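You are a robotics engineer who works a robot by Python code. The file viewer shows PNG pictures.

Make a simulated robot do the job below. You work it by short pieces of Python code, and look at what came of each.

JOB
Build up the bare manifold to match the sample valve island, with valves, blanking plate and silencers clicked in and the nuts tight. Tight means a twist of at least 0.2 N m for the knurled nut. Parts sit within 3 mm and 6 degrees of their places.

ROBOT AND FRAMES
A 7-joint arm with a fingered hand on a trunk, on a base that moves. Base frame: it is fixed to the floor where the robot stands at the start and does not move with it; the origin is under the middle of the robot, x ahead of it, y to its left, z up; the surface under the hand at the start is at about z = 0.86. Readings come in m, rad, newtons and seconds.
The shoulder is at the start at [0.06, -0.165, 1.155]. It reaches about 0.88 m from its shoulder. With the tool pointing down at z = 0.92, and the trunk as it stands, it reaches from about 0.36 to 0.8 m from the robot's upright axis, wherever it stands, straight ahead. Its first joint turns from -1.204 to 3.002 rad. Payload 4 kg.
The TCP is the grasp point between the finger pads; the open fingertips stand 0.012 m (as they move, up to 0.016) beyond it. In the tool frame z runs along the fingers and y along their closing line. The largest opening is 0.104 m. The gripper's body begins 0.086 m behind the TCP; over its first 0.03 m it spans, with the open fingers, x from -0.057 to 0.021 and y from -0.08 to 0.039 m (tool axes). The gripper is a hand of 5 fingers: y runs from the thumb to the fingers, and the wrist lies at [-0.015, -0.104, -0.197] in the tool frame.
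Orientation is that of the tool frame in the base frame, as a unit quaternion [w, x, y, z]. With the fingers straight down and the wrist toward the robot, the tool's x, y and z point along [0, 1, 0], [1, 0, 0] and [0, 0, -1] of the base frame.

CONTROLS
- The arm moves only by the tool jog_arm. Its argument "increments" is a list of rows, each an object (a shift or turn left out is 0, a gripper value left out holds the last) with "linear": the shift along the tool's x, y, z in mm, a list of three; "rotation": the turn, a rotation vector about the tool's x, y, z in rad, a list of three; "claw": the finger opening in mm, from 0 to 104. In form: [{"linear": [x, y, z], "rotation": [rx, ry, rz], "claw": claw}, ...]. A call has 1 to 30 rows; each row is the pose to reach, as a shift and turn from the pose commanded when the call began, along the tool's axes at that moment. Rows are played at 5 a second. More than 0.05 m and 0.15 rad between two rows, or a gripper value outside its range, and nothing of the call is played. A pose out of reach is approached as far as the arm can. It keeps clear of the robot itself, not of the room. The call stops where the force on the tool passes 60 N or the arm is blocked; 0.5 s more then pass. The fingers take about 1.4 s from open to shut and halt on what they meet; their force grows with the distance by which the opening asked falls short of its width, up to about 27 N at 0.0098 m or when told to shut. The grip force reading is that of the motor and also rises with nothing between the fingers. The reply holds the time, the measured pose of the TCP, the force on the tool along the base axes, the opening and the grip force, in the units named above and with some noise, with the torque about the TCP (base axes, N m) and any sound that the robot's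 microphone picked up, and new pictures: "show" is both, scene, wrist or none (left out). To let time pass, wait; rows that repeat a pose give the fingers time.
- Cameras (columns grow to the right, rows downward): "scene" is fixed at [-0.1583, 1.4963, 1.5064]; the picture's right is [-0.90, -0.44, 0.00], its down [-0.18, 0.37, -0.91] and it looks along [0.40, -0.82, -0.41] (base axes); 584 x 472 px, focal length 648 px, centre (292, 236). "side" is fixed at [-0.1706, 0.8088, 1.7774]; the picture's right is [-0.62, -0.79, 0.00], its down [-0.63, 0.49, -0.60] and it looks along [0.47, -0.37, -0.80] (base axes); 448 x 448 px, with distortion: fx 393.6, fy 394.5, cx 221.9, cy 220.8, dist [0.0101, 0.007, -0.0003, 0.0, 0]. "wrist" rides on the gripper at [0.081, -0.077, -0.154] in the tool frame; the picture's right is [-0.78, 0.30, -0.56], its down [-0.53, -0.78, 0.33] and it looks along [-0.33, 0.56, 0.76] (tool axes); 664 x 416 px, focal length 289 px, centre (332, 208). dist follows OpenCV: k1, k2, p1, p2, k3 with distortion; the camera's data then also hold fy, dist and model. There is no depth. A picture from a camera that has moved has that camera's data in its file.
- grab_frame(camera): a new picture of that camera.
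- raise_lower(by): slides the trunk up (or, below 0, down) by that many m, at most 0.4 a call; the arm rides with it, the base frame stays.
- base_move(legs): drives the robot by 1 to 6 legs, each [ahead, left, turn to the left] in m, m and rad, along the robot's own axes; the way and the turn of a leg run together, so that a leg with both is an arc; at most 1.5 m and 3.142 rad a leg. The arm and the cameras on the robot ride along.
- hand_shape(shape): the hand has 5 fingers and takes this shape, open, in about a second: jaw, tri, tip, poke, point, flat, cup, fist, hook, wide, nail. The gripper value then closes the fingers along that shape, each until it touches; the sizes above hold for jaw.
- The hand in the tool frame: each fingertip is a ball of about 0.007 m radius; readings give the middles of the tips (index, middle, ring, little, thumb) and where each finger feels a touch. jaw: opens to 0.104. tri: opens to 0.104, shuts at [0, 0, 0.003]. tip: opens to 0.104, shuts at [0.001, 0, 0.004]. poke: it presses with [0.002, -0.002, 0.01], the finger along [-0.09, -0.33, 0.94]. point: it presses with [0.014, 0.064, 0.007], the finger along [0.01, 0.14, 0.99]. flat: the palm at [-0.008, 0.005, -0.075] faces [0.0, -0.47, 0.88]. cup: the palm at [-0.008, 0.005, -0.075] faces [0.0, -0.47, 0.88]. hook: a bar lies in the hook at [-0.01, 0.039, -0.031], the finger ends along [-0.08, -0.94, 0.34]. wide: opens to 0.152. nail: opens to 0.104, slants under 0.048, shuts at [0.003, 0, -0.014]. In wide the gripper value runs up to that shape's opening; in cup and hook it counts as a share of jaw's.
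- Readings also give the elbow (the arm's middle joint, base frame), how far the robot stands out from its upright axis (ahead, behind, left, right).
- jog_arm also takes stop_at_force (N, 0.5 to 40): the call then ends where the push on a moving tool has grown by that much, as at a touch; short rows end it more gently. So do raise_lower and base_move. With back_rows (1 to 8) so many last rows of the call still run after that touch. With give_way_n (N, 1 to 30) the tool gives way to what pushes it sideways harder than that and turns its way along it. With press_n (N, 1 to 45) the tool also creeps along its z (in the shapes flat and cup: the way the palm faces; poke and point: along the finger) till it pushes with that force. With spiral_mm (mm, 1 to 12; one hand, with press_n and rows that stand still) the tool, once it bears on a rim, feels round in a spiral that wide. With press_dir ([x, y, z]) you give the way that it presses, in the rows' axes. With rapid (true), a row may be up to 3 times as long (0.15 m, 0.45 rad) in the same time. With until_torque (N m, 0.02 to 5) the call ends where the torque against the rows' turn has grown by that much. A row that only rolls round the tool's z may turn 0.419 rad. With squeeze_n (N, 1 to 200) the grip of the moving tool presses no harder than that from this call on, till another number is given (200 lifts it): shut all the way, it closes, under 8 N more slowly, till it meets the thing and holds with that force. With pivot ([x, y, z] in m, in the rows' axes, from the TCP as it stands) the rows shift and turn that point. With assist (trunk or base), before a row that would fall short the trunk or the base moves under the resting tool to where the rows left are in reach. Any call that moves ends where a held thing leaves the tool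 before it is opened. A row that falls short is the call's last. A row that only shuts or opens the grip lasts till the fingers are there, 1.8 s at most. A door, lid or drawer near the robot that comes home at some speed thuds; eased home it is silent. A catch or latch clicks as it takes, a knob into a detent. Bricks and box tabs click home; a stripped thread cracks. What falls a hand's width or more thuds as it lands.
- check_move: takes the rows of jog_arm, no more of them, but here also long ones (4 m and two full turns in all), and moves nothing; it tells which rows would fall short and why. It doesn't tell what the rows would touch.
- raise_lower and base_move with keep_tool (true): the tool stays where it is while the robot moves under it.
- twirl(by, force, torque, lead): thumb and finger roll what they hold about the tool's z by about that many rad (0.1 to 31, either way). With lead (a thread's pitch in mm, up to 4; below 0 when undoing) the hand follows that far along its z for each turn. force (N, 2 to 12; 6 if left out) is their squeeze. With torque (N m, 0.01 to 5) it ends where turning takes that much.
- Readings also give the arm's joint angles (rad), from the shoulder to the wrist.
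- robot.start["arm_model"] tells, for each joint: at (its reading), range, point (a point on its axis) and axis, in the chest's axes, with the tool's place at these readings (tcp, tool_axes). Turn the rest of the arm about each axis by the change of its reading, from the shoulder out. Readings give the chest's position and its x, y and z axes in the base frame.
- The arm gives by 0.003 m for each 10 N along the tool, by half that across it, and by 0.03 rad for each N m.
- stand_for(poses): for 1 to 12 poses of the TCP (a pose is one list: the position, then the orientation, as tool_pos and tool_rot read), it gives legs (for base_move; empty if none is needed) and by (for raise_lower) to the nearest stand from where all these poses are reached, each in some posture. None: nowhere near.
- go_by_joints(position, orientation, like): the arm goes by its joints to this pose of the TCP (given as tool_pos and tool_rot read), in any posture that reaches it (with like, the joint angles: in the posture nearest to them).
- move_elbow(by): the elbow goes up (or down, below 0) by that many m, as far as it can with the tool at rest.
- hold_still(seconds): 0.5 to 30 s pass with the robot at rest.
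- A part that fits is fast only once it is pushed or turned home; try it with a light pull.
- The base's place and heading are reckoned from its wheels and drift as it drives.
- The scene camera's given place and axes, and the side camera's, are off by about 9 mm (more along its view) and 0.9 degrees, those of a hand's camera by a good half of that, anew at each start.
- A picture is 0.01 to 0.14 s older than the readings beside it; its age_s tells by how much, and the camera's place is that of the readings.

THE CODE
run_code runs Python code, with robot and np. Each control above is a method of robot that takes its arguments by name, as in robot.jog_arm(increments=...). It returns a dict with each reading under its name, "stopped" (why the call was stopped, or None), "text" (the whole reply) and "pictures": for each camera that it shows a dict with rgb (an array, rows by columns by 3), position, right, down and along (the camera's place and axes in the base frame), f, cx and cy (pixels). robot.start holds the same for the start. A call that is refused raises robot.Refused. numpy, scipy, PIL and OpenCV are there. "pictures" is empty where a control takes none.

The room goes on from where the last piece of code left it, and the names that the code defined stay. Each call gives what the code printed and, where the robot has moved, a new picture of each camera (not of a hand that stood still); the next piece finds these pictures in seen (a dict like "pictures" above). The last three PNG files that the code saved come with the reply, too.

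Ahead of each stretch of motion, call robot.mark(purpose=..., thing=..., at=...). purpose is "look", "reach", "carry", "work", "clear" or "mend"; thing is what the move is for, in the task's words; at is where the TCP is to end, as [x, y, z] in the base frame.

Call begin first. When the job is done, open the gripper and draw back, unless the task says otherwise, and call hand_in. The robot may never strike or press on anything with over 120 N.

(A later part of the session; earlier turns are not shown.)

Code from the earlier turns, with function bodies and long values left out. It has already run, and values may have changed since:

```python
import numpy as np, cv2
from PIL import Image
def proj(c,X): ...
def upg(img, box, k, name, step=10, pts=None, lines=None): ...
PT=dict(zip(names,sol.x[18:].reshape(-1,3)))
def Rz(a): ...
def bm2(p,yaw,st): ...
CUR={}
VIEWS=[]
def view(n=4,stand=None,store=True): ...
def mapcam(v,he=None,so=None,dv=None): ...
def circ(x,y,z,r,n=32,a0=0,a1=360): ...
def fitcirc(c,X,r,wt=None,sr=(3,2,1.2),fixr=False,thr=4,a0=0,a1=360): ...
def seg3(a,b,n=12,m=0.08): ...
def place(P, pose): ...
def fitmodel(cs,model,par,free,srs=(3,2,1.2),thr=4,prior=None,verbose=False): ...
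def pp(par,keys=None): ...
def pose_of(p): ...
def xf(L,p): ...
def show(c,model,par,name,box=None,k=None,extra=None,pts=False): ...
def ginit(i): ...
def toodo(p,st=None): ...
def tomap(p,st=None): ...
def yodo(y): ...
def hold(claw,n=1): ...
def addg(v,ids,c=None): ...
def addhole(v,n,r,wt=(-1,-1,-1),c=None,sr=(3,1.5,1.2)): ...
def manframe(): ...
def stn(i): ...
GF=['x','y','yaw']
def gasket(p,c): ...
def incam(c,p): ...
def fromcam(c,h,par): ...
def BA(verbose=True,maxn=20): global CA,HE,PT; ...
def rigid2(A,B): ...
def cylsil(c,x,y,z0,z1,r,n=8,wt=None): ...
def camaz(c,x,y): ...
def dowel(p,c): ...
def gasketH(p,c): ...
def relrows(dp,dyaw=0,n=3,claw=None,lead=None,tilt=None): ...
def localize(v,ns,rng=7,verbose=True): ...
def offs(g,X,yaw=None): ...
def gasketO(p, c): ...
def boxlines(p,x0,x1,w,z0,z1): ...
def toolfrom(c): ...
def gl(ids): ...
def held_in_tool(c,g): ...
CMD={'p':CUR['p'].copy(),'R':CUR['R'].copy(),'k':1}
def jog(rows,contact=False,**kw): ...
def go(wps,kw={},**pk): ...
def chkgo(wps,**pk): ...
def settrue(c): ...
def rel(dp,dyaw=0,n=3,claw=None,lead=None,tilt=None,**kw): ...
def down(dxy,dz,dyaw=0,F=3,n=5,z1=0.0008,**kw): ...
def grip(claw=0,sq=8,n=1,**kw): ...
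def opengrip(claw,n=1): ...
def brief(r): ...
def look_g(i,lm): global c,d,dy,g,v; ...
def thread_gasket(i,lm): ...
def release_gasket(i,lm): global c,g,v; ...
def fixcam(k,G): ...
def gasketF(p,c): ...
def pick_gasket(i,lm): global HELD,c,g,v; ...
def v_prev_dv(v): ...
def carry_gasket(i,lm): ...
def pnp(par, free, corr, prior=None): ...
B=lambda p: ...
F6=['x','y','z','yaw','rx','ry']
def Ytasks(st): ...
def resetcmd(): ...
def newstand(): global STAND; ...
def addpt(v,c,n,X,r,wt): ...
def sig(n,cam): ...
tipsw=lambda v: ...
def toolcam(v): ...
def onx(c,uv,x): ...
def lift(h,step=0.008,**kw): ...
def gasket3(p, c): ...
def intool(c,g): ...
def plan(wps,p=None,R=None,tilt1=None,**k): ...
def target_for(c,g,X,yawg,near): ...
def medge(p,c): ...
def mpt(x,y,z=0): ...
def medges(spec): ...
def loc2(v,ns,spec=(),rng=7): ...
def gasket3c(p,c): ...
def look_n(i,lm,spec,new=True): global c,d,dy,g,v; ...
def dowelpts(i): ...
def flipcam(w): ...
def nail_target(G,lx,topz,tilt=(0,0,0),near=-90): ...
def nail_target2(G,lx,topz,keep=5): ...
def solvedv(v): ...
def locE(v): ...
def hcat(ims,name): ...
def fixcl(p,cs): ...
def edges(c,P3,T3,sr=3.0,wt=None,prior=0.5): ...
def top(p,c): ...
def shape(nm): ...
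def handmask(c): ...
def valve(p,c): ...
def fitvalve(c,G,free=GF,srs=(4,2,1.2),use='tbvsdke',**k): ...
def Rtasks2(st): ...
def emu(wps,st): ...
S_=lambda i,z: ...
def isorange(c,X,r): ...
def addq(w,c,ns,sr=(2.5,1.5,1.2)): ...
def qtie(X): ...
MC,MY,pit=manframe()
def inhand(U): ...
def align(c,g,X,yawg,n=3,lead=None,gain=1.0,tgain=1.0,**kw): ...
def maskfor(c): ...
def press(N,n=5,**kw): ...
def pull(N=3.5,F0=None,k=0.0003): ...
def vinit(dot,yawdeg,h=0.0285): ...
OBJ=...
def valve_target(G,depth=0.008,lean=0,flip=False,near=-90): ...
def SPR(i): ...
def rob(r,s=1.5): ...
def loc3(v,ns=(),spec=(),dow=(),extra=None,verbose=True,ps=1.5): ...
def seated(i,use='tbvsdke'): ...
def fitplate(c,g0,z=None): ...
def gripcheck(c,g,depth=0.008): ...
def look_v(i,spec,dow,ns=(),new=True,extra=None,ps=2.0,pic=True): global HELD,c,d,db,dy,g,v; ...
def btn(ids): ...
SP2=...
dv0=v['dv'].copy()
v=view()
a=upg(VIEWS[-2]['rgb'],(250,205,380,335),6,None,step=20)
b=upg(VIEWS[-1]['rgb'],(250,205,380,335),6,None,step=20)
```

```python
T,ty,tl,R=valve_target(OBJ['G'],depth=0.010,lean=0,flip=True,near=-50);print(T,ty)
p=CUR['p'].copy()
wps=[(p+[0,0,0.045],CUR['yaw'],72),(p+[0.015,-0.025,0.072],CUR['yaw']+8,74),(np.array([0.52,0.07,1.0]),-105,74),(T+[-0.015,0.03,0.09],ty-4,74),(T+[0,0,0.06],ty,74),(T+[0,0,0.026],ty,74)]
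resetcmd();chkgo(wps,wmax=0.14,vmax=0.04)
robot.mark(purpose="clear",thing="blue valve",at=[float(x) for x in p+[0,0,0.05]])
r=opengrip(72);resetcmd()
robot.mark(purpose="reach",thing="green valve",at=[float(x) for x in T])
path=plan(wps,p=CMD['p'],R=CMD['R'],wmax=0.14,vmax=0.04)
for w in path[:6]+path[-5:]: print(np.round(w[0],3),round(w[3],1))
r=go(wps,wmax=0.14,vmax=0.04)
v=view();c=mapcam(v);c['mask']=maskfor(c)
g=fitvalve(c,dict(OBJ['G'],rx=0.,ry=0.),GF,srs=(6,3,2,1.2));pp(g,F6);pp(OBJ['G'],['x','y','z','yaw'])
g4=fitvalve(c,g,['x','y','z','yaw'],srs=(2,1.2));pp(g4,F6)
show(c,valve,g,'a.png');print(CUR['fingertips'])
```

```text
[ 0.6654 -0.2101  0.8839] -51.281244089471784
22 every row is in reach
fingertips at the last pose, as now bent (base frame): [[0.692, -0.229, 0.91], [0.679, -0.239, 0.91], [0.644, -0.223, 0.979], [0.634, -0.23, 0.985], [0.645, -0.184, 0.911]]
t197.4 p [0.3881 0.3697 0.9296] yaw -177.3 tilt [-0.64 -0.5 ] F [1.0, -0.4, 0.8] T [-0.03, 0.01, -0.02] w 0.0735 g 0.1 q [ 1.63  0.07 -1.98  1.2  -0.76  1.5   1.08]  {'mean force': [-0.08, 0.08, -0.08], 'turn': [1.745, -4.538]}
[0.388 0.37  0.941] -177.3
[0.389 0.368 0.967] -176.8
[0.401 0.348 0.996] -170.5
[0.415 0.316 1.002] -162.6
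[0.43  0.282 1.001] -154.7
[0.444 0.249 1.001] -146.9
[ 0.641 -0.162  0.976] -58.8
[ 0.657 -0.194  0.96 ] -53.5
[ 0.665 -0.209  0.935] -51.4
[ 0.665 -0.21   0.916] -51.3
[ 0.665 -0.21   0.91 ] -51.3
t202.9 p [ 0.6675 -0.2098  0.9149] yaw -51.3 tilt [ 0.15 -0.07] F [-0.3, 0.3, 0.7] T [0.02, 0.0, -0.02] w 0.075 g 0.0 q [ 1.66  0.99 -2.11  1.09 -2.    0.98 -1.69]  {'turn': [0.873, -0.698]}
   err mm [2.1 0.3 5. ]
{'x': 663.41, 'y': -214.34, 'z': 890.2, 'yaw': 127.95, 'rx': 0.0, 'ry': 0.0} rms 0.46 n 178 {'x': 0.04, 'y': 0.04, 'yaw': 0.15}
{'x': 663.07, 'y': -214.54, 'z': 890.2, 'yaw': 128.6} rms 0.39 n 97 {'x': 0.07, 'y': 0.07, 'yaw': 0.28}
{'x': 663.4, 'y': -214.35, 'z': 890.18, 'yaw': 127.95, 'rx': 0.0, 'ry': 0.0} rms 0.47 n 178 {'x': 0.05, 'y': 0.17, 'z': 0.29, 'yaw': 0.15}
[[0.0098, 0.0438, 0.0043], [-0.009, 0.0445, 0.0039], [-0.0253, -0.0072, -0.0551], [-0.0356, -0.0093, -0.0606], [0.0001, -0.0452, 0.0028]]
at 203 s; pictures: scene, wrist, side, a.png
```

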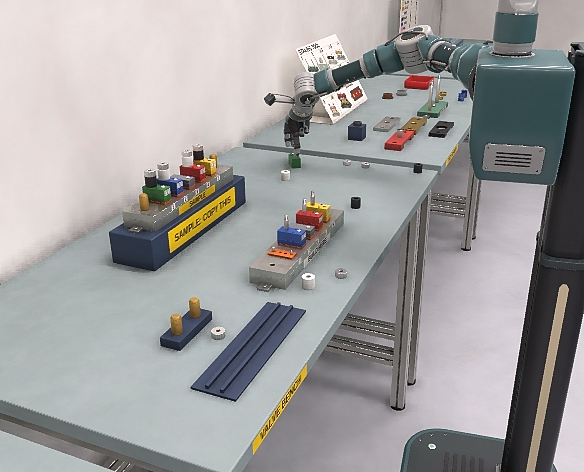

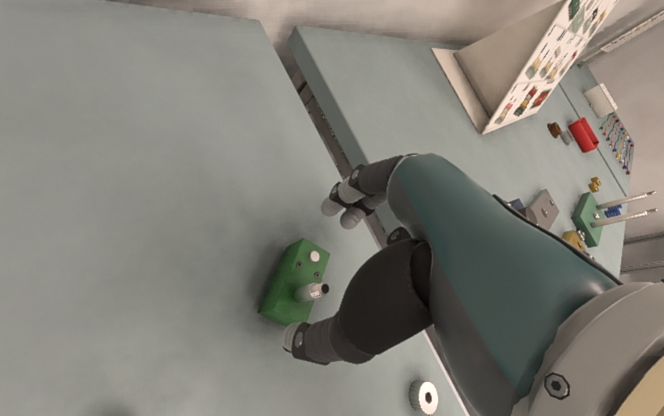

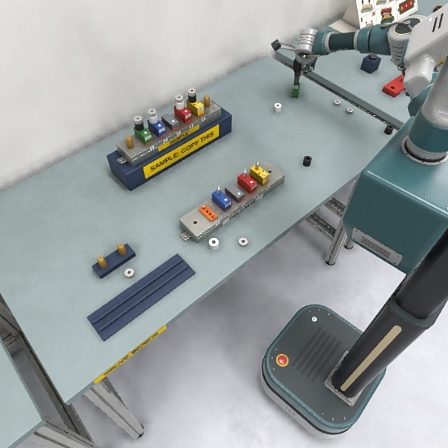

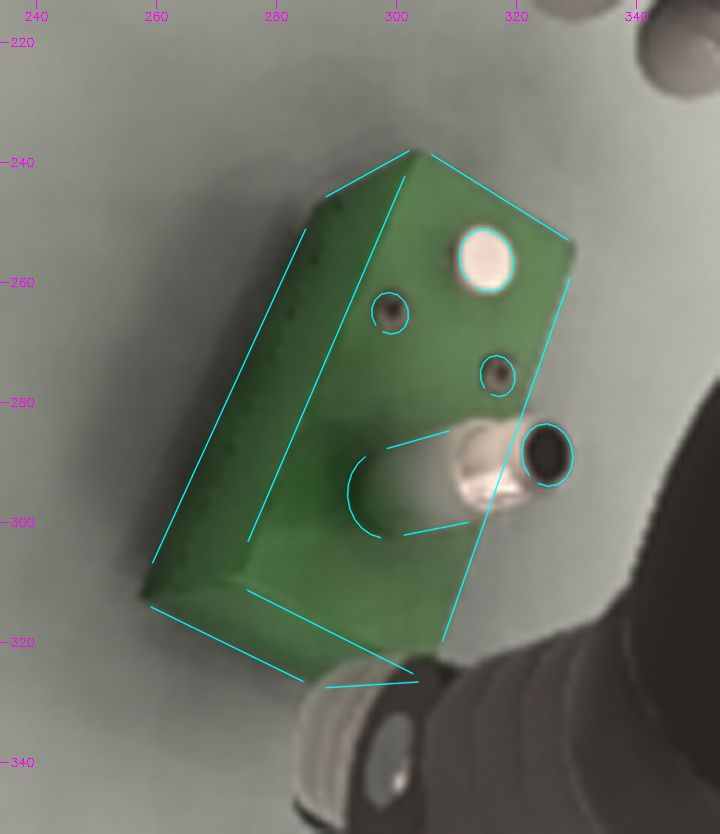

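```python
OBJ['G']=g;T,ty,tl,R=valve_target(g,depth=0.010,lean=0,flip=True,near=-50)
r=rel(T-CUR['p']+[0,0.0005,0],ty-CUR['yaw'],n=5,lead=3,claw=68)
v=view();c=mapcam(v);c['mask']=maskfor(c)
g=fitvalve(c,dict(OBJ['G'],rx=0.,ry=0.),['x','y','z','yaw'],srs=(5,3,2,1.2));pp(g,F6)
gripcheck(c,g);show(c,valve,g,'a.png')
```

```text
t204.2 p [ 0.6658 -0.2095  0.8853] yaw -51.8 tilt [0.07 0.15] F [0.2, 0.3, -0.4] T [0.03, 0.0, 0.01] w 0.0697 g 0.0 q [ 1.59  0.96 -2.12  1.05 -2.01  0.94 -1.64]  {'turn': [0.873, -0.698]}
   asked [ -1.8   0.4 -31. ] moved [ -1.7   0.3 -29.6]
{'x': 662.15, 'y': -214.2, 'z': 890.54, 'yaw': 128.28, 'rx': 0.0, 'ry': 0.0} rms 0.48 n 155 {'x': 0.05, 'y': 0.18, 'z': 0.26, 'yaw': 0.17}
   tips in part mm [[-42.2, -9.7, -9.3], [-43.0, 8.0, -9.0], [40.8, -1.5, -8.4]] axis -0.1
at 204 s; pictures: scene, wrist, side, a.png
```

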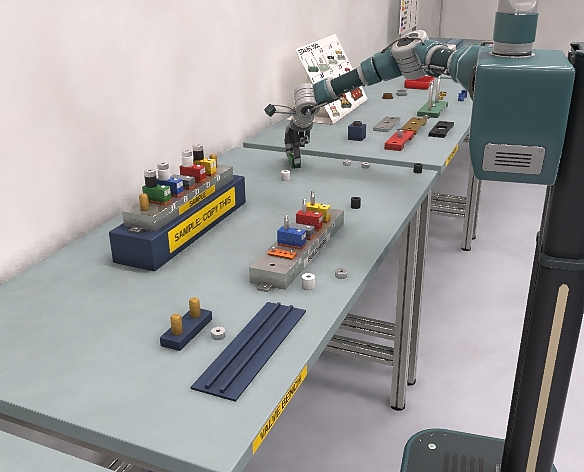

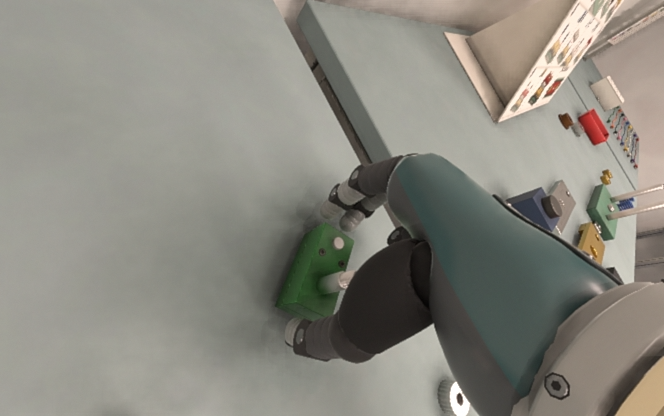

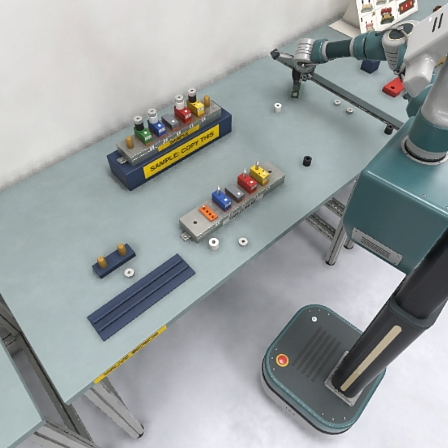

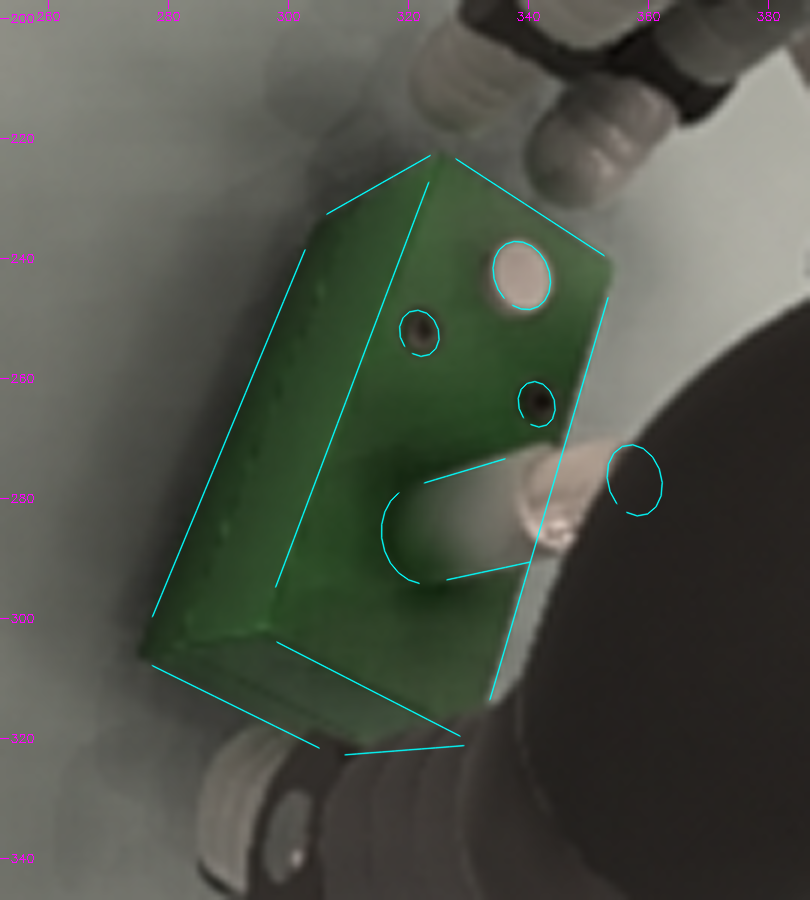

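```python
OBJ['G']=g
r=grip(0,20,2)
v=view();c=mapcam(v);c['mask']=maskfor(c)
g=fitvalve(c,g,['x','y','z','yaw'],srs=(4,2,1.2));pp(g,F6);gripcheck(c,g);HELD=incam(c,g)
T,ty,tl=target_for(c,g,stn(1)+[0,-0.0015,0.053],MY,-178);print(T,ty,tl)
p=CUR['p'].copy();resetcmd()
wps=[(p+[0,0,0.04],CUR['yaw'],None),(p+[-0.025,0.04,0.10],CUR['yaw']-10,None),(np.array([0.52,0.07,1.008]),-105,None),(T+[0.008,-0.02,0.066],ty+5,None),(T+[0,0,0.03],ty,None),(T,ty,None)]
PK=dict(tilt1=tl,wmax=0.13,vmax=0.036,acc=0.009)
path=plan(wps,p=CMD['p'],R=CMD['R'],**PK)
for w in path: print(np.round(w[0],3),round(w[3],1))
chkgo(wps,**PK)
```

```text
t205.7 p [ 0.6653 -0.2091  0.885 ] yaw -51.8 tilt [0.07 0.15] F [0.0, 0.7, -0.2] T [-0.01, 0.01, -0.03] w 0.051 g 20.7 q [ 1.59  0.96 -2.12  1.06 -2.02  0.94 -1.64]  {'mean force': [0.08, -0.07, -0.15], 'touch': [[0.0089, 0.0256, 0.004], [-0.0082, 0.0258, 0.0035], None, None, [0.0004, -0.0305, 0.0034]], 'turn': [0.873, -0.698]}
   tips [[0.0092, 0.0312, 0.0039], [-0.0082, 0.0306, 0.0044], [-0.0248, -0.0073, -0.0567], [-0.0365, -0.0077, -0.0638], [0.0, -0.0354, 0.0029]]
{'x': 661.79, 'y': -214.17, 'z': 890.15, 'yaw': 128.47, 'rx': 0.0, 'ry': 0.0} rms 0.58 n 151 {'x': 0.06, 'y': 0.22, 'z': 0.3, 'yaw': 0.18}
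   tips in part mm [[-32.3, -9.7, -9.2], [-31.6, 7.7, -9.7], [34.3, -0.9, -8.2]] axis -0.3
[0.3864 0.4172 0.9443] -177.85474361905926 [-0.0011  0.      0.    ]
[ 0.665 -0.209  0.891] -51.8
[ 0.665 -0.209  0.906] -51.8
[ 0.663 -0.205  0.929] -52.9
[ 0.653 -0.189  0.956] -56.9
[ 0.64  -0.168  0.98 ] -61.9
[ 0.624 -0.137  0.988] -67.5
[ 0.609 -0.106  0.991] -73.2
[ 0.593 -0.075  0.994] -78.9
[ 0.577 -0.043  0.997] -84.5
[ 0.561 -0.012  1.   ] -90.2
[0.546 0.019 1.003] -95.8
[0.53  0.051 1.006] -101.5
[0.515 0.083 1.008] -107.6
[0.503 0.115 1.008] -114.4
[0.49  0.148 1.009] -121.3
[0.477 0.181 1.009] -128.1
[0.465 0.214 1.009] -134.9
[0.452 0.247 1.009] -141.7
[0.439 0.28  1.01 ] -148.5
[0.427 0.313 1.01 ] -155.3
[0.414 0.346 1.01 ] -162.1
[0.402 0.378 1.01 ] -169.0
[0.392 0.404 0.997] -174.6
[0.387 0.415 0.976] -177.3
[0.386 0.417 0.958] -177.9
[0.386 0.417 0.948] -177.9
[0.386 0.417 0.944] -177.9
27 every row is in reach
fingertips at the last pose, as now bent (base frame): [[0.356, 0.406, 0.935], [0.355, 0.424, 0.935], [0.392, 0.441, 0.996], [0.393, 0.452, 1.003], [0.421, 0.417, 0.937]]
at 206 s; pictures: scene, wrist, side
```

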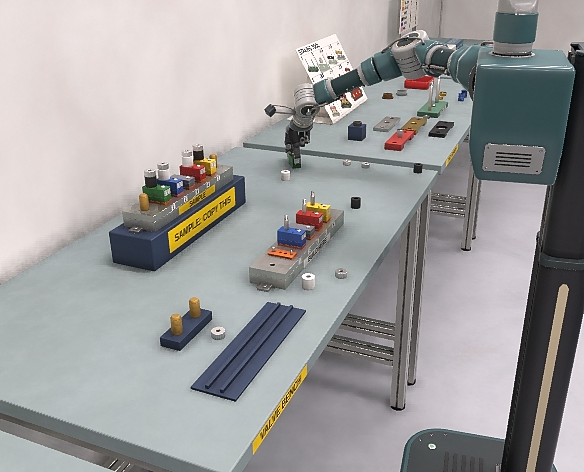

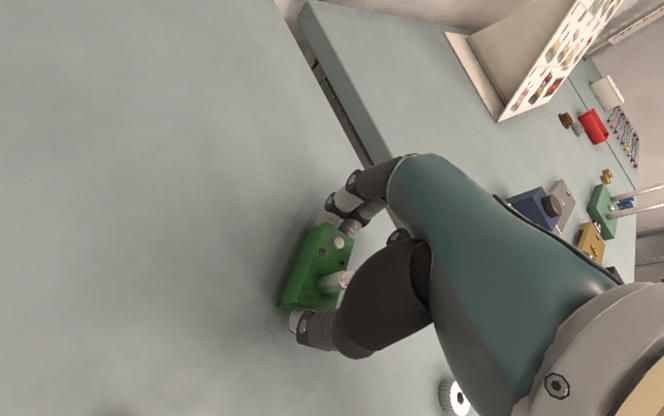

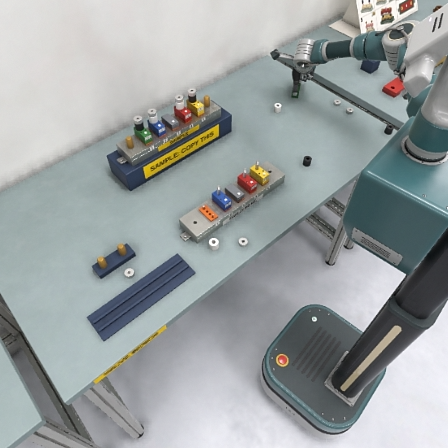

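```python
robot.mark(purpose="carry",thing="green valve",at=[float(x) for x in T-[0,0,0.019]])
r=go(wps,**PK)
SP1=[('b',-0.06,0.09),('b',0.15,0.17),('f',-0.17,-0.14),('f',-0.095,-0.08),('f',-0.04,-0.028),('f',0.0,0.01),('f',0.055,0.07),('l',0.02,0.038)]
v=view();v['dv']=np.array([1,1.0,-0.7,0,15,-1])/1000
look_v(1,SP1,(),new=False,extra=btn((2,3,4)),ps=2.5)
```

```text
t212.2 p [0.3852 0.4144 0.9387] yaw -177.7 tilt [ 0.09 -0.4 ] F [-0.6, 0.8, -1.6] T [-0.02, -0.03, -0.05] w 0.0477 g 19.9 q [ 1.52 -0.02 -1.78  1.06 -0.92  1.61  1.17]  {'touch': [[0.0079, 0.0268, 0.0035], [-0.0087, 0.0261, 0.0043], None, None, [-0.0009, -0.0305, 0.0035]], 'turn': [1.745, -4.538]}
   err mm [-1.2 -2.8 -5.6]
   loc [] pt rms 0.00 edges 437 med 0.46 dv [ 2.   1.  -1.4 -0.8 10.1 -3. ]
   off mm [-0.3  -2.03 46.73] yaw 0.00 tilt [-0.4  0.5] rms 0.00 n 0
   in-hand change [0.24 0.34 0.05] [-0.12 -1.81  0.6 ]
   off mm [-0.15 -1.64 46.71] yaw 0.11 tilt [-2.1 -0.4] rms 0.44 n 148
   holes off [[0.07, -2.65, 18.36], [0.08, -2.73, 18.1]]
at 212 s; pictures: scene, wrist, side, a.png
```

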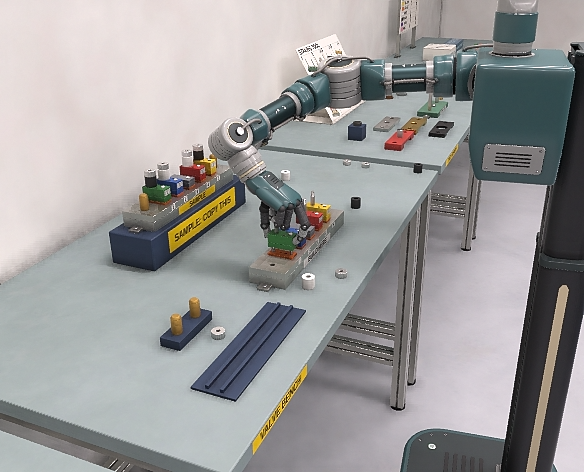

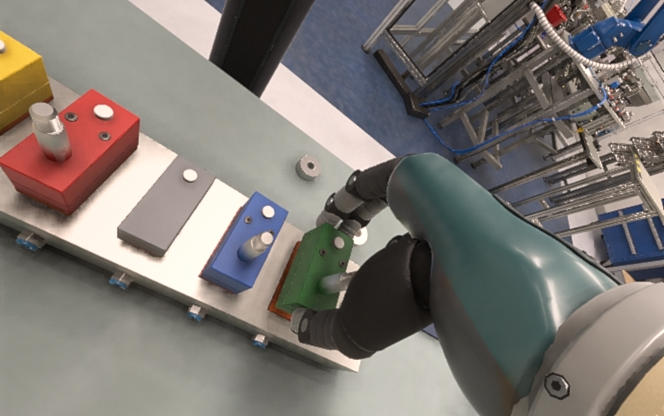

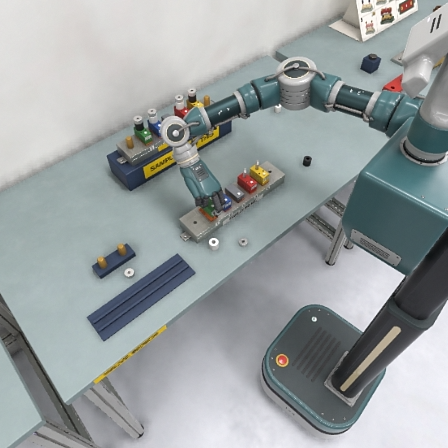

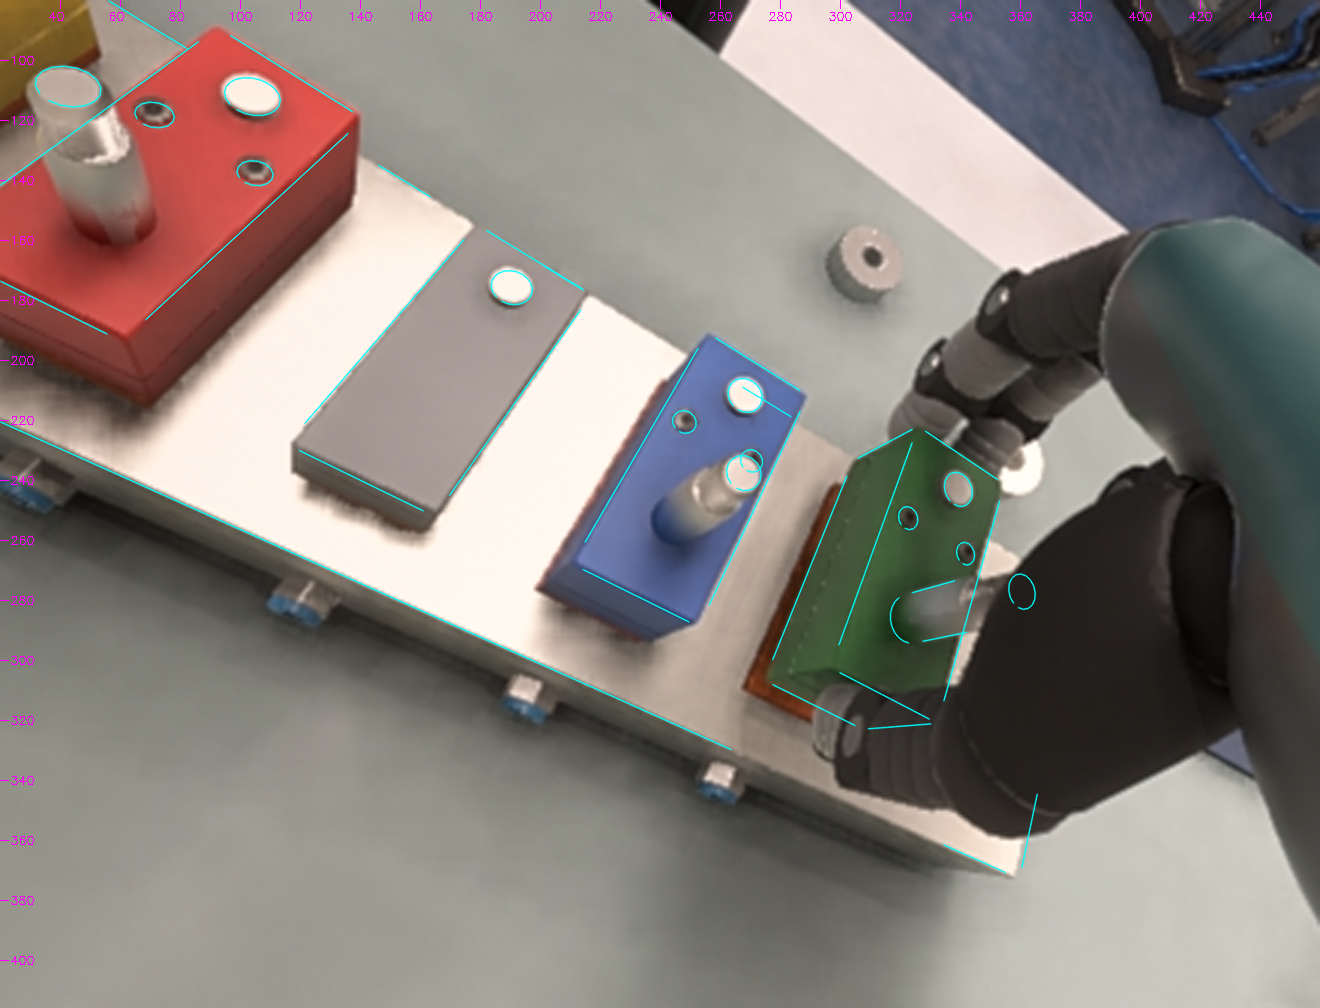

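```python
HELD=incam(c,g);dv0=v['dv'].copy()
r=rel([0.0,0.0019,-0.0015],0.0,n=3,tilt=[np.radians(0.8),0,0])
v=view();v['dv']=dv0.copy()
look_v(1,SP1,(),new=False,extra=btn((2,3,4)),ps=2.5)
```

```text
t213.0 p [0.3863 0.4171 0.9381] yaw -177.9 tilt [0.32 0.33] F [-0.7, -0.2, -1.9] T [0.02, -0.01, -0.01] w 0.0477 g 20.2 q [ 1.51 -0.02 -1.78  1.06 -0.92  1.6   1.17]  {'touch': [[0.0086, 0.0256, 0.0039], [-0.0086, 0.0259, 0.004], None, None, [-0.0006, -0.0301, 0.003]], 'turn': [1.745, -4.538]}
   asked [ 0.   1.9 -1.5] moved [ 1.1  2.7 -0.6]
   loc [] pt rms 0.00 edges 435 med 0.44 dv [ 0.6  1.1 -0.9 -0.9 10.8 -2.5]
   off mm [ 0.69  0.07 44.9 ] yaw 0.06 tilt [-1.5 -0.6] rms 0.00 n 0
   in-hand change [-0.   -0.01 -0.02] [-0.04  0.02  0.1 ]
   off mm [ 0.69  0.05 44.92] yaw -0.05 tilt [-1.5 -0.6] rms 0.56 n 152
   holes off [[1.01, -0.69, 16.64], [1.01, -0.66, 16.23]]
at 213 s; pictures: scene, wrist, side, a.png
```

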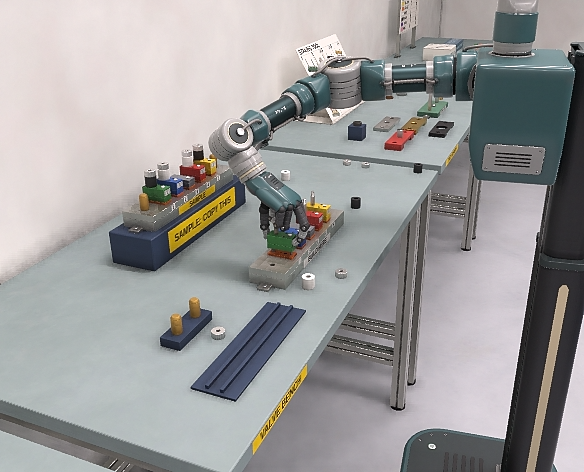

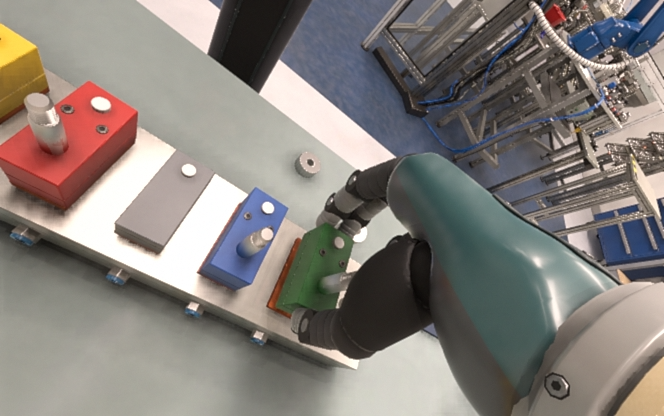

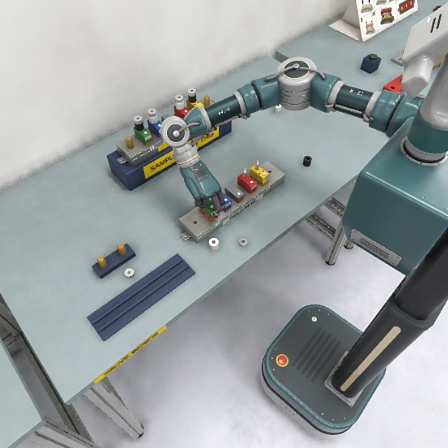

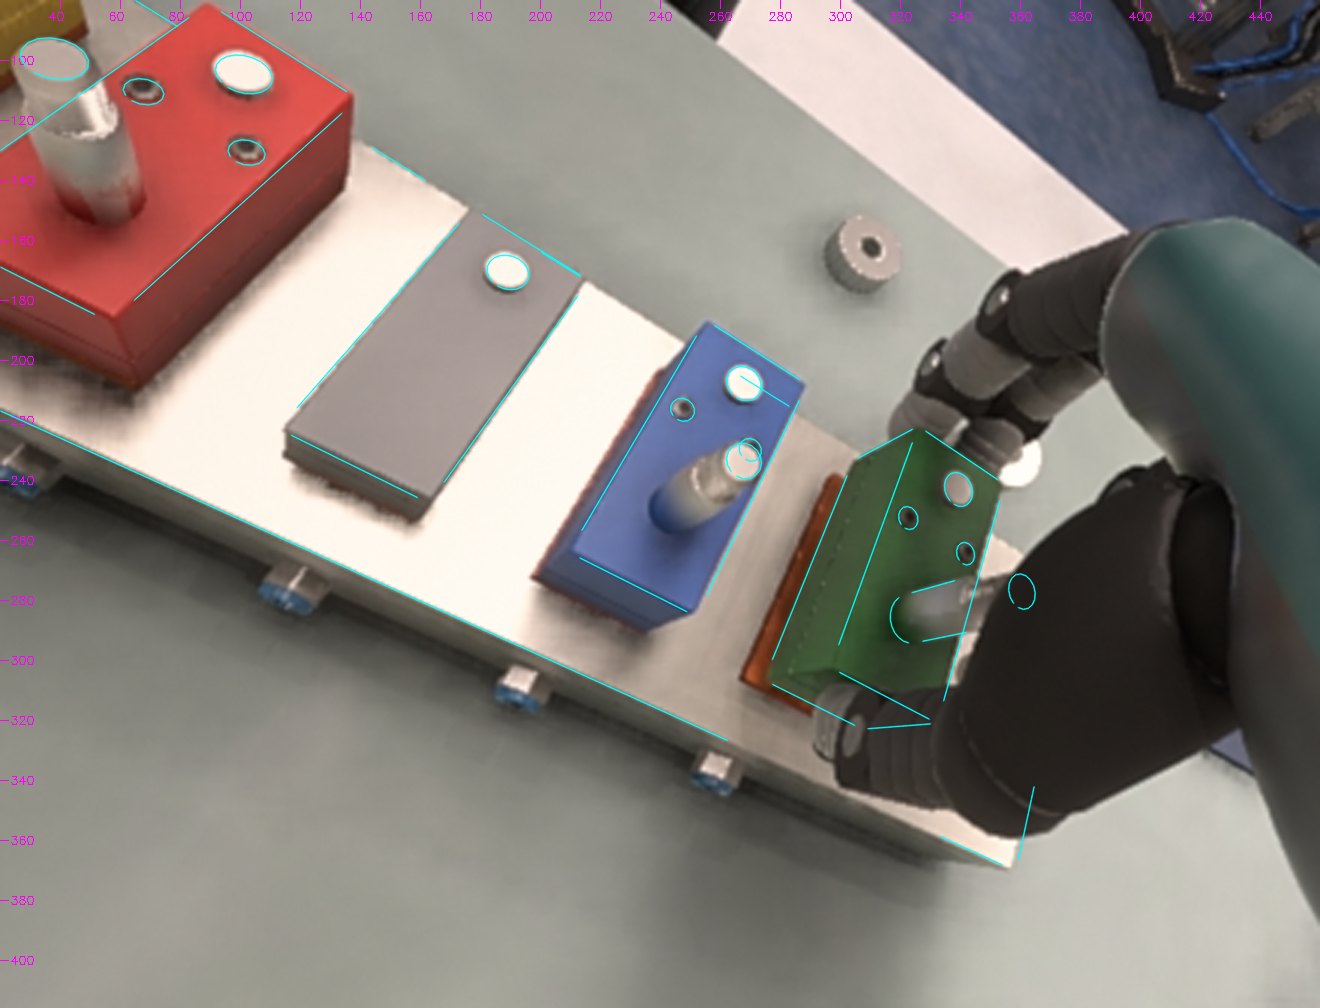

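```python
dv0=v['dv'].copy()
r=down([-0.0008,0.0004],0.015,F=5)
v=view();v['dv']=dv0.copy()
look_v(1,SP1,(),new=False,extra=btn((2,3,4)),ps=2.5,pic=False)
```

```text
t215.0 p [0.3866 0.4181 0.9259] yaw -177.7 tilt [-0.    0.16] F [0.6, -1.2, -2.2] T [-0.02, 0.14, -0.03] w 0.0452 g 20.1 q [ 1.47 -0.02 -1.73  1.04 -0.98  1.62  1.18] STOP:stopped in row 6: the force on the tool changed by as much as was asked; the commanded pose now lies on the row's line, as far along as the tool got {'touch': [[0.0091, 0.0249, 0.0044], [-0.0083, 0.0259, 0.0038], None, None, [0.0, -0.0301, 0.0024]], 'turn': [1.571, -5.061], 'heard': 'snap'}
   asked [ -0.8   0.4 -15. ] moved [  0.3   1.  -12.2]
   loc [] pt rms 0.00 edges 417 med 0.48 dv [ 0.9  1.5 -1.5  1.1 11.9 -2.8]
   off mm [-0.13  0.83 33.76] yaw 0.05 tilt [-1.3 -0.3] rms 0.00 n 0
   in-hand change [-0.66 -0.71 -2.56] [-1.08 -1.62  1.34]
   off mm [ 1.03 -0.88 35.57] yaw -1.02 tilt [-3.  -1.6] rms 0.43 n 158
   holes off [[1.84, -2.73, 7.68], [1.83, -2.03, 6.57]]
at 215 s; pictures: scene, wrist, side
```

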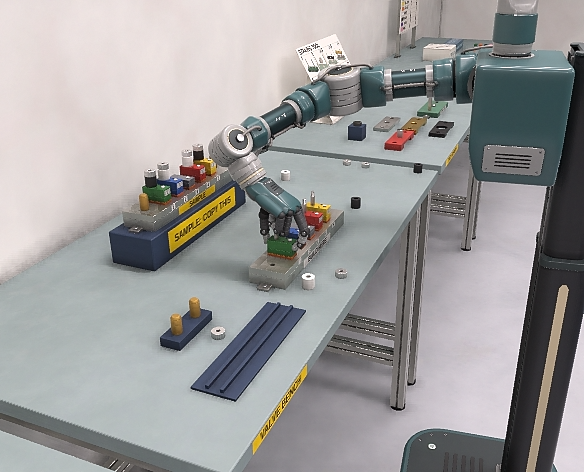

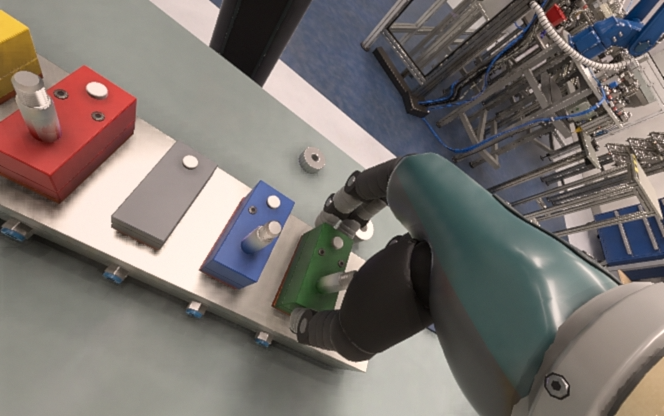

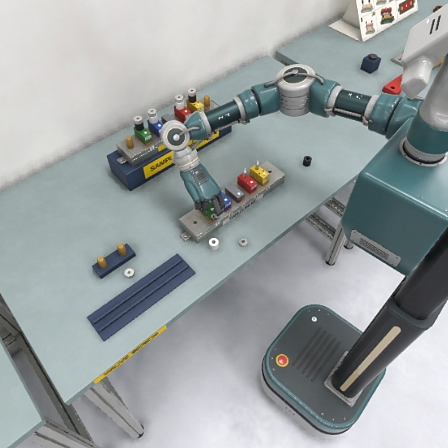

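```python
robot.mark(purpose="work",thing="green valve",at=[0.386,0.418,0.925])
dv0=v['dv'].copy()
r=press(12,n=4)
r=pull(4,k=0.00054)
v=view();v['dv']=dv0.copy()
look_v(1,SP1,(),new=False,extra=btn((2,3,4)),ps=2.5,pic=False)
a=upg(VIEWS[-2]['rgb'],(250,205,380,335),6,None,step=20);b=upg(VIEWS[-1]['rgb'],(250,205,380,335),6,None,step=20,lines=[proj(c,l[0]) for l in seated(1)(c)]);hcat([a,b],'a.png')
```

```text
t216.0 p [0.3855 0.4186 0.9257] yaw -177.7 tilt [0.15 0.49] F [-0.2, -1.7, 10.9] T [-0.04, 0.09, -0.02] w 0.0456 g 20.0 q [ 1.46 -0.03 -1.74  1.04 -0.98  1.62  1.17]  {'mean force': [0.88, -1.32, 9.05], 'touch': [[0.0088, 0.0251, 0.0039], [-0.0084, 0.0246, 0.004], None, None, [0.0, -0.0308, 0.0024]], 'turn': [1.571, -5.061]}
    ['mean force: [0.88, -1.32, 9.05]', 'fingertips: [[0.0089, 0.0284, 0.0038], [-0.0084, 0.0295, 0.0025], [-0.0248, -0.0038, -0.0664], [-0.0363, -0.0045, -0.0716], [-0.0003, -0.0347, 0.0028]]']
t216.9 p [0.3864 0.418  0.9253] yaw -177.7 tilt [-0.    0.16] F [0.4, -0.8, -4.0] T [-0.04, 0.14, 0.0] w 0.0451 g 20.0 q [ 1.47 -0.02 -1.73  1.05 -0.98  1.62  1.18]  {'mean force': [0.37, -1.01, -3.3], 'touch': [[0.0089, 0.0246, 0.0039], [-0.0079, 0.0265, 0.0041], None, None, [0.0009, -0.0305, 0.0029]], 'turn': [1.571, -5.061]}
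   pull: rose -0.4 mm, Fz -3.3
   loc [] pt rms 0.00 edges 417 med 0.49 dv [ 0.9  1.5 -1.5  1.4 12.1 -3. ]
   off mm [-0.19  0.81 33.82] yaw 0.06 tilt [-1.3 -0.3] rms 0.00 n 0
   in-hand change [-0.74 -0.57 -2.32] [-0.81 -1.6   1.41]
   off mm [ 0.96 -0.8  35.35] yaw -0.91 tilt [-3.1 -1.3] rms 0.43 n 155
   holes off [[1.65, -2.66, 7.38], [1.64, -2.03, 6.44]]
at 217 s; pictures: scene, wrist, side, a.png
```

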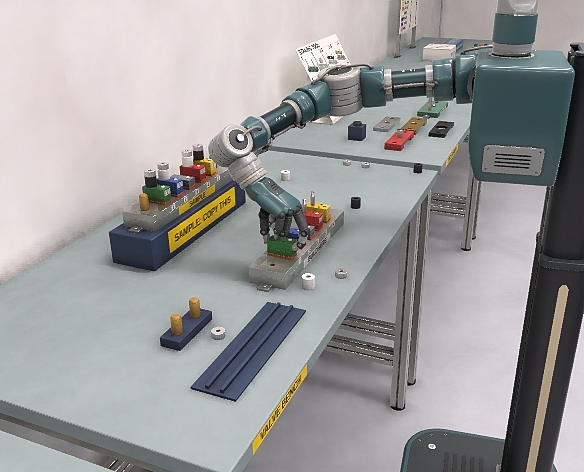

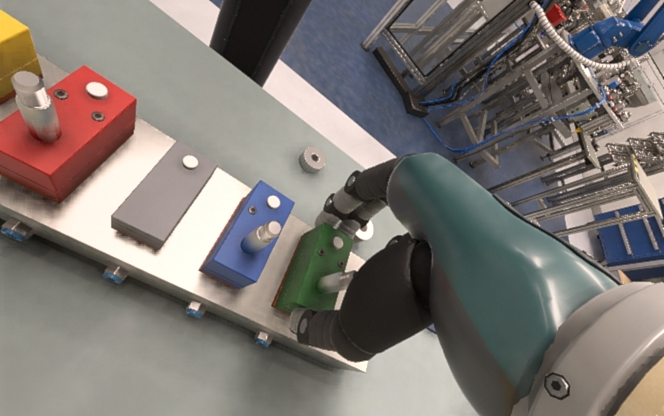

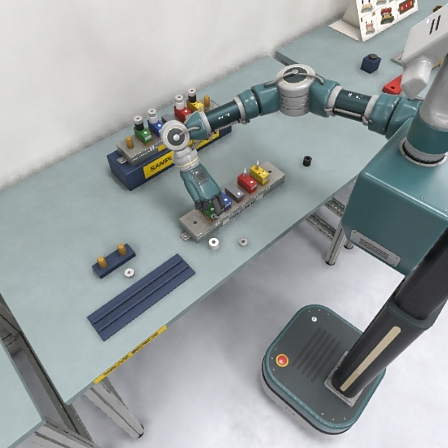

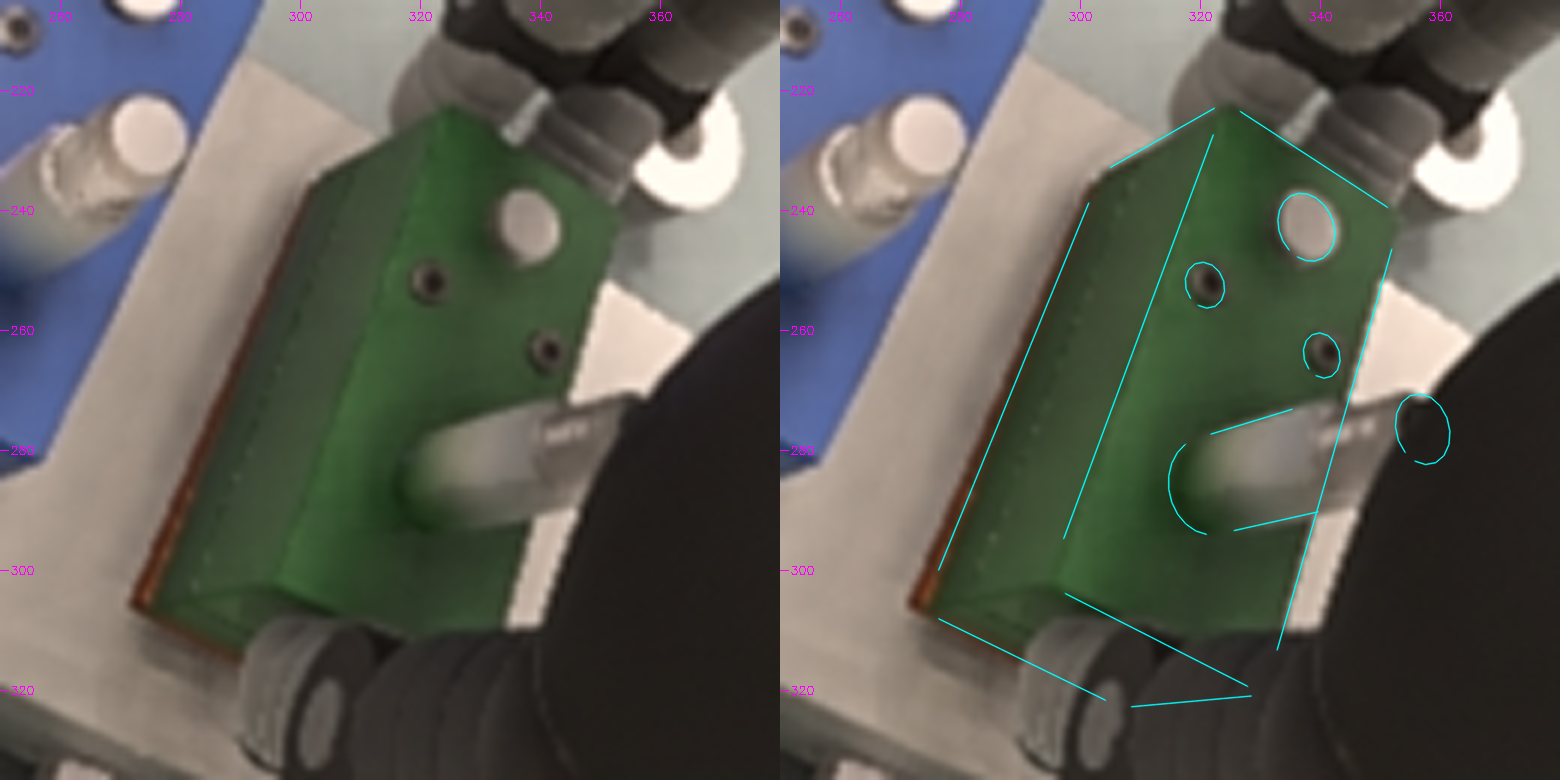

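```python
def stem(i,z=0): return stn(i)+Rz(MY)@[0.013,0,0.0333+z]
st=(CUR['chest position'][0],CUR['chest position'][1],np.degrees(CUR['robot x, y, heading'][2]),CUR['chest position'][2]);print(st)
ys=list(range(30,-271,-30));print('      ',ys)
for n,P in [(n,PT[n]) for n in('cwA','nA','cbA','cbB','cwB','nC','nD','nB','s1','s2')]+[('st%d'%i,stem(i,0.02)) for i in(1,2,4,5)]+[('hL',PT['hL']+[0,0,0.025]),('hR',PT['hR']+[0,0,0.025])]:
    print('%-4s'%n,' '.join('%5.2f'%bm2(toodo(P),y,st) for y in ys))
```

```text
(-0.0396, 0.2071, np.float64(10.3705360918679), 1.2253)
       [30, 0, -30, -60, -90, -120, -150, -180, -210, -240, -270]
cwA   0.40  0.28  0.13  0.04  0.01  0.04  0.14  0.31  0.48  0.56  0.27
nA    0.33  0.30  0.19  0.14  0.17  0.24  0.36  0.53  0.69  0.53  0.28
cbA  -0.35  0.08  0.09  0.20  0.30  0.32  0.38  0.46  0.61  0.67  0.52
cbB  -1.00 -1.00  0.42  0.32  0.47  0.62  0.41  0.26  0.31  0.50  0.75
cwB  -1.00  0.62  0.61  0.64  0.49  0.19 -1.00 -1.00 -1.00 -1.00 -1.00
nC   -1.00 -1.00  0.65  0.56  0.62  0.47  0.22 -1.00 -1.00 -1.00 -1.00
nD   -1.00 -0.09  0.55  0.50  0.59  0.42  0.35  0.28  0.07  0.06  0.27
nB   -0.22 -1.00 -1.00 -1.00 -1.00 -1.00 -1.00 -1.00 -1.00 -1.00 -0.15
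s1   -0.16 -1.00 -1.00 -1.00 -1.00 -1.00 -1.00 -1.00 -1.00 -1.00 -1.00
s2   -1.00 -1.00 -1.00 -1.00 -1.00 -1.00 -1.00 -1.00 -1.00 -1.00 -1.00
st1   0.59  0.48  0.30  0.20  0.12  0.11  0.19  0.36  0.56  0.72  0.33
st2   0.47  0.54  0.40  0.30  0.23  0.24  0.31  0.49  0.70  0.82  0.32
st4   0.28  0.31  0.43  0.41  0.36  0.35  0.38  0.52  0.71  0.76  0.36
st5   0.21  0.22  0.34  0.37  0.37  0.36  0.40  0.50  0.67  0.72  0.42
hL    0.49  0.36  0.19  0.07 -0.02 -0.06  0.01  0.21  0.42  0.58  0.32
hR    0.17  0.15  0.25  0.35  0.37  0.38  0.41  0.50  0.67  0.68  0.49
at 217 s; pictures: none, as the robot has not moved
```

```python
def cyl(p,c):
    # origin on the top face
    _,R=place(np.zeros((1,3)),pose_of(p));cl=p['_cl'][id(c)] if '_cl' in p else R.T@(c['position']-pose_of(p)[:3])
    fc={'position':cl};az=camaz(fc,0,0);use=p.get('_use','thsb');L=[]
    if 't' in use: L.append(circ(0,0,0,p['r'],36)+(None,))
    if 'T' in use: L.append(circ(0,0,0,p['r'],20,az+95,az+265)+(None,))
    if 'h' in use: L.append(circ(0,0,0,p['ri'],20)+(None,))
    if 's' in use: L+=cylsil(fc,0,0,-p['h'],0,p['r'],max(4,int(p['h']/0.0022)))
    if 'b' in use: L.append(circ(0,0,-p['h'],p['r'],18,az-80,az+80)+(None,))
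    return xf(L,p)
def fitcyl(c,G,free=['x','y'],srs=(4,2,1.2),use='thsb',**k):
    cs=c if isinstance(c,list) else [c]
    g=fitmodel(cs,cyl,fixcl(dict(G,_use=use),cs),free,srs=srs,**k);g.pop('_cl');return g
COIL=dict(r=0.012,ri=0.0052,h=0.023,yaw=0.,rx=0.,ry=0.);NUT=dict(r=0.012,ri=0.0042,h=0.011,yaw=0.,rx=0.,ry=0.)
def at(M,P): return dict(M,x=P[0],y=P[1],z=P[2])
for n in('cwA','cwB','cbA','cbB','nA','nB','nC','nD'):
    o=[]
    for i,w in enumerate(VIEWS):
        c=mapcam(w,dv=w.get('dv'));u=proj(c,PT[n])[0];dz=(c['R'].T@(PT[n]-c['position']))[2]
        if dz>0 and 25<u[0]<640 and 25<u[1]<392 and not inhand([u])[0]: o.append((round(float(np.linalg.norm(PT[n]-c['position'])),3),i))
    print(n,sorted(o)[:8])
```

```text
cwA [(0.22, 46), (0.232, 45), (0.233, 44), (0.272, 16), (0.282, 35), (0.283, 34), (0.288, 33), (0.289, 36)]
cwB [(0.151, 56), (0.151, 57), (0.182, 55), (0.238, 67), (0.239, 66), (0.263, 65)]
cbA [(0.41, 32), (0.411, 31), (0.416, 29), (0.417, 30), (0.42, 28), (0.45, 38), (0.45, 39), (0.455, 37)]
cbB [(0.583, 66), (0.583, 67), (0.594, 65), (0.736, 30)]
nA [(0.262, 38), (0.262, 39), (0.274, 37), (0.292, 85), (0.292, 86), (0.301, 84), (0.302, 83), (0.362, 35)]
nB [(0.155, 41), (0.155, 42), (0.167, 43), (0.171, 40), (0.217, 3), (0.22, 8), (0.222, 9), (0.229, 24)]
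nC [(0.278, 56), (0.278, 57), (0.299, 55), (0.445, 66), (0.445, 67), (0.461, 65)]
nD [(0.474, 66), (0.474, 67), (0.489, 65), (0.728, 0)]
at 217 s; pictures: none, as the robot has not moved
```

```python
ims=[]
for n,M,ii in(('cwB',COIL,(56,55,66)),('cwA',COIL,(46,)),('nB',NUT,(41,40)),('nA',NUT,(83,))):
  for i in ii:
    w=VIEWS[i];c=mapcam(w,dv=w.get('dv'));g=fitcyl(c,at(M,PT[n]),srs=(8,5,3,2));g=fitcyl(c,g,['x','y','r','ri','h'],srs=(2,1.2));print(n,i,end=' ');pp(g,['x','y','z','r','ri','h'])
    u=proj(c,pose_of(g)[:3]-[0,0,g['h']/2])[0];ims.append(show(c,cyl,g,None,box=(u[0]-40,u[1]-40,u[0]+40,u[1]+40),k=5))
ims=[np.pad(i,((0,400-i.shape[0]),(0,400-i.shape[1]),(0,0))) for i in ims]+[np.zeros((400,400,3),np.uint8)]
Image.fromarray(np.vstack([np.hstack(ims[:4]),np.hstack(ims[4:8])])).save('a.png')
```

```text
Traceback (most recent call last):
  File "code134", line 4, in <module>
    w=VIEWS[i];c=mapcam(w,dv=w.get('dv'));g=fitcyl(c,at(M,PT[n]),srs=(8,5,3,2));g=fitcyl(c,g,['x','y','r','ri','h'],srs=(2,1.2));print(n,i,end=' ');pp(g,['x','y','z','r','ri','h'])
                                                                                  ~~~~~~^^^^^^^^^^^^^^^^^^^^^^^^^^^^^^^^^^^^^^^^
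  File "code133", line 13, in fitcyl
    g=fitmodel(cs,cyl,fixcl(dict(G,_use=use),cs),free,srs=srs,**k);g.pop('_cl');return g
  File "code20", line 32, in fitmodel
    so=least_squares(f,x,x_scale=1e-3,loss='cauchy',f_scale=0.4);x=so.x;par.update(zip(free,x))
  File "code20", line 29, in f
    for (P3,T3,wt),(e,n,ok) in zip(model(p,c),m): r.append((((proj(c,P3)-e)*n).sum(1))[ok])
                                                              ~~~~~~~~~~^~
ValueError: operands could not be broadcast together with shapes (13,2) (10,2)
at 217 s; pictures: none, as the robot has not moved
```

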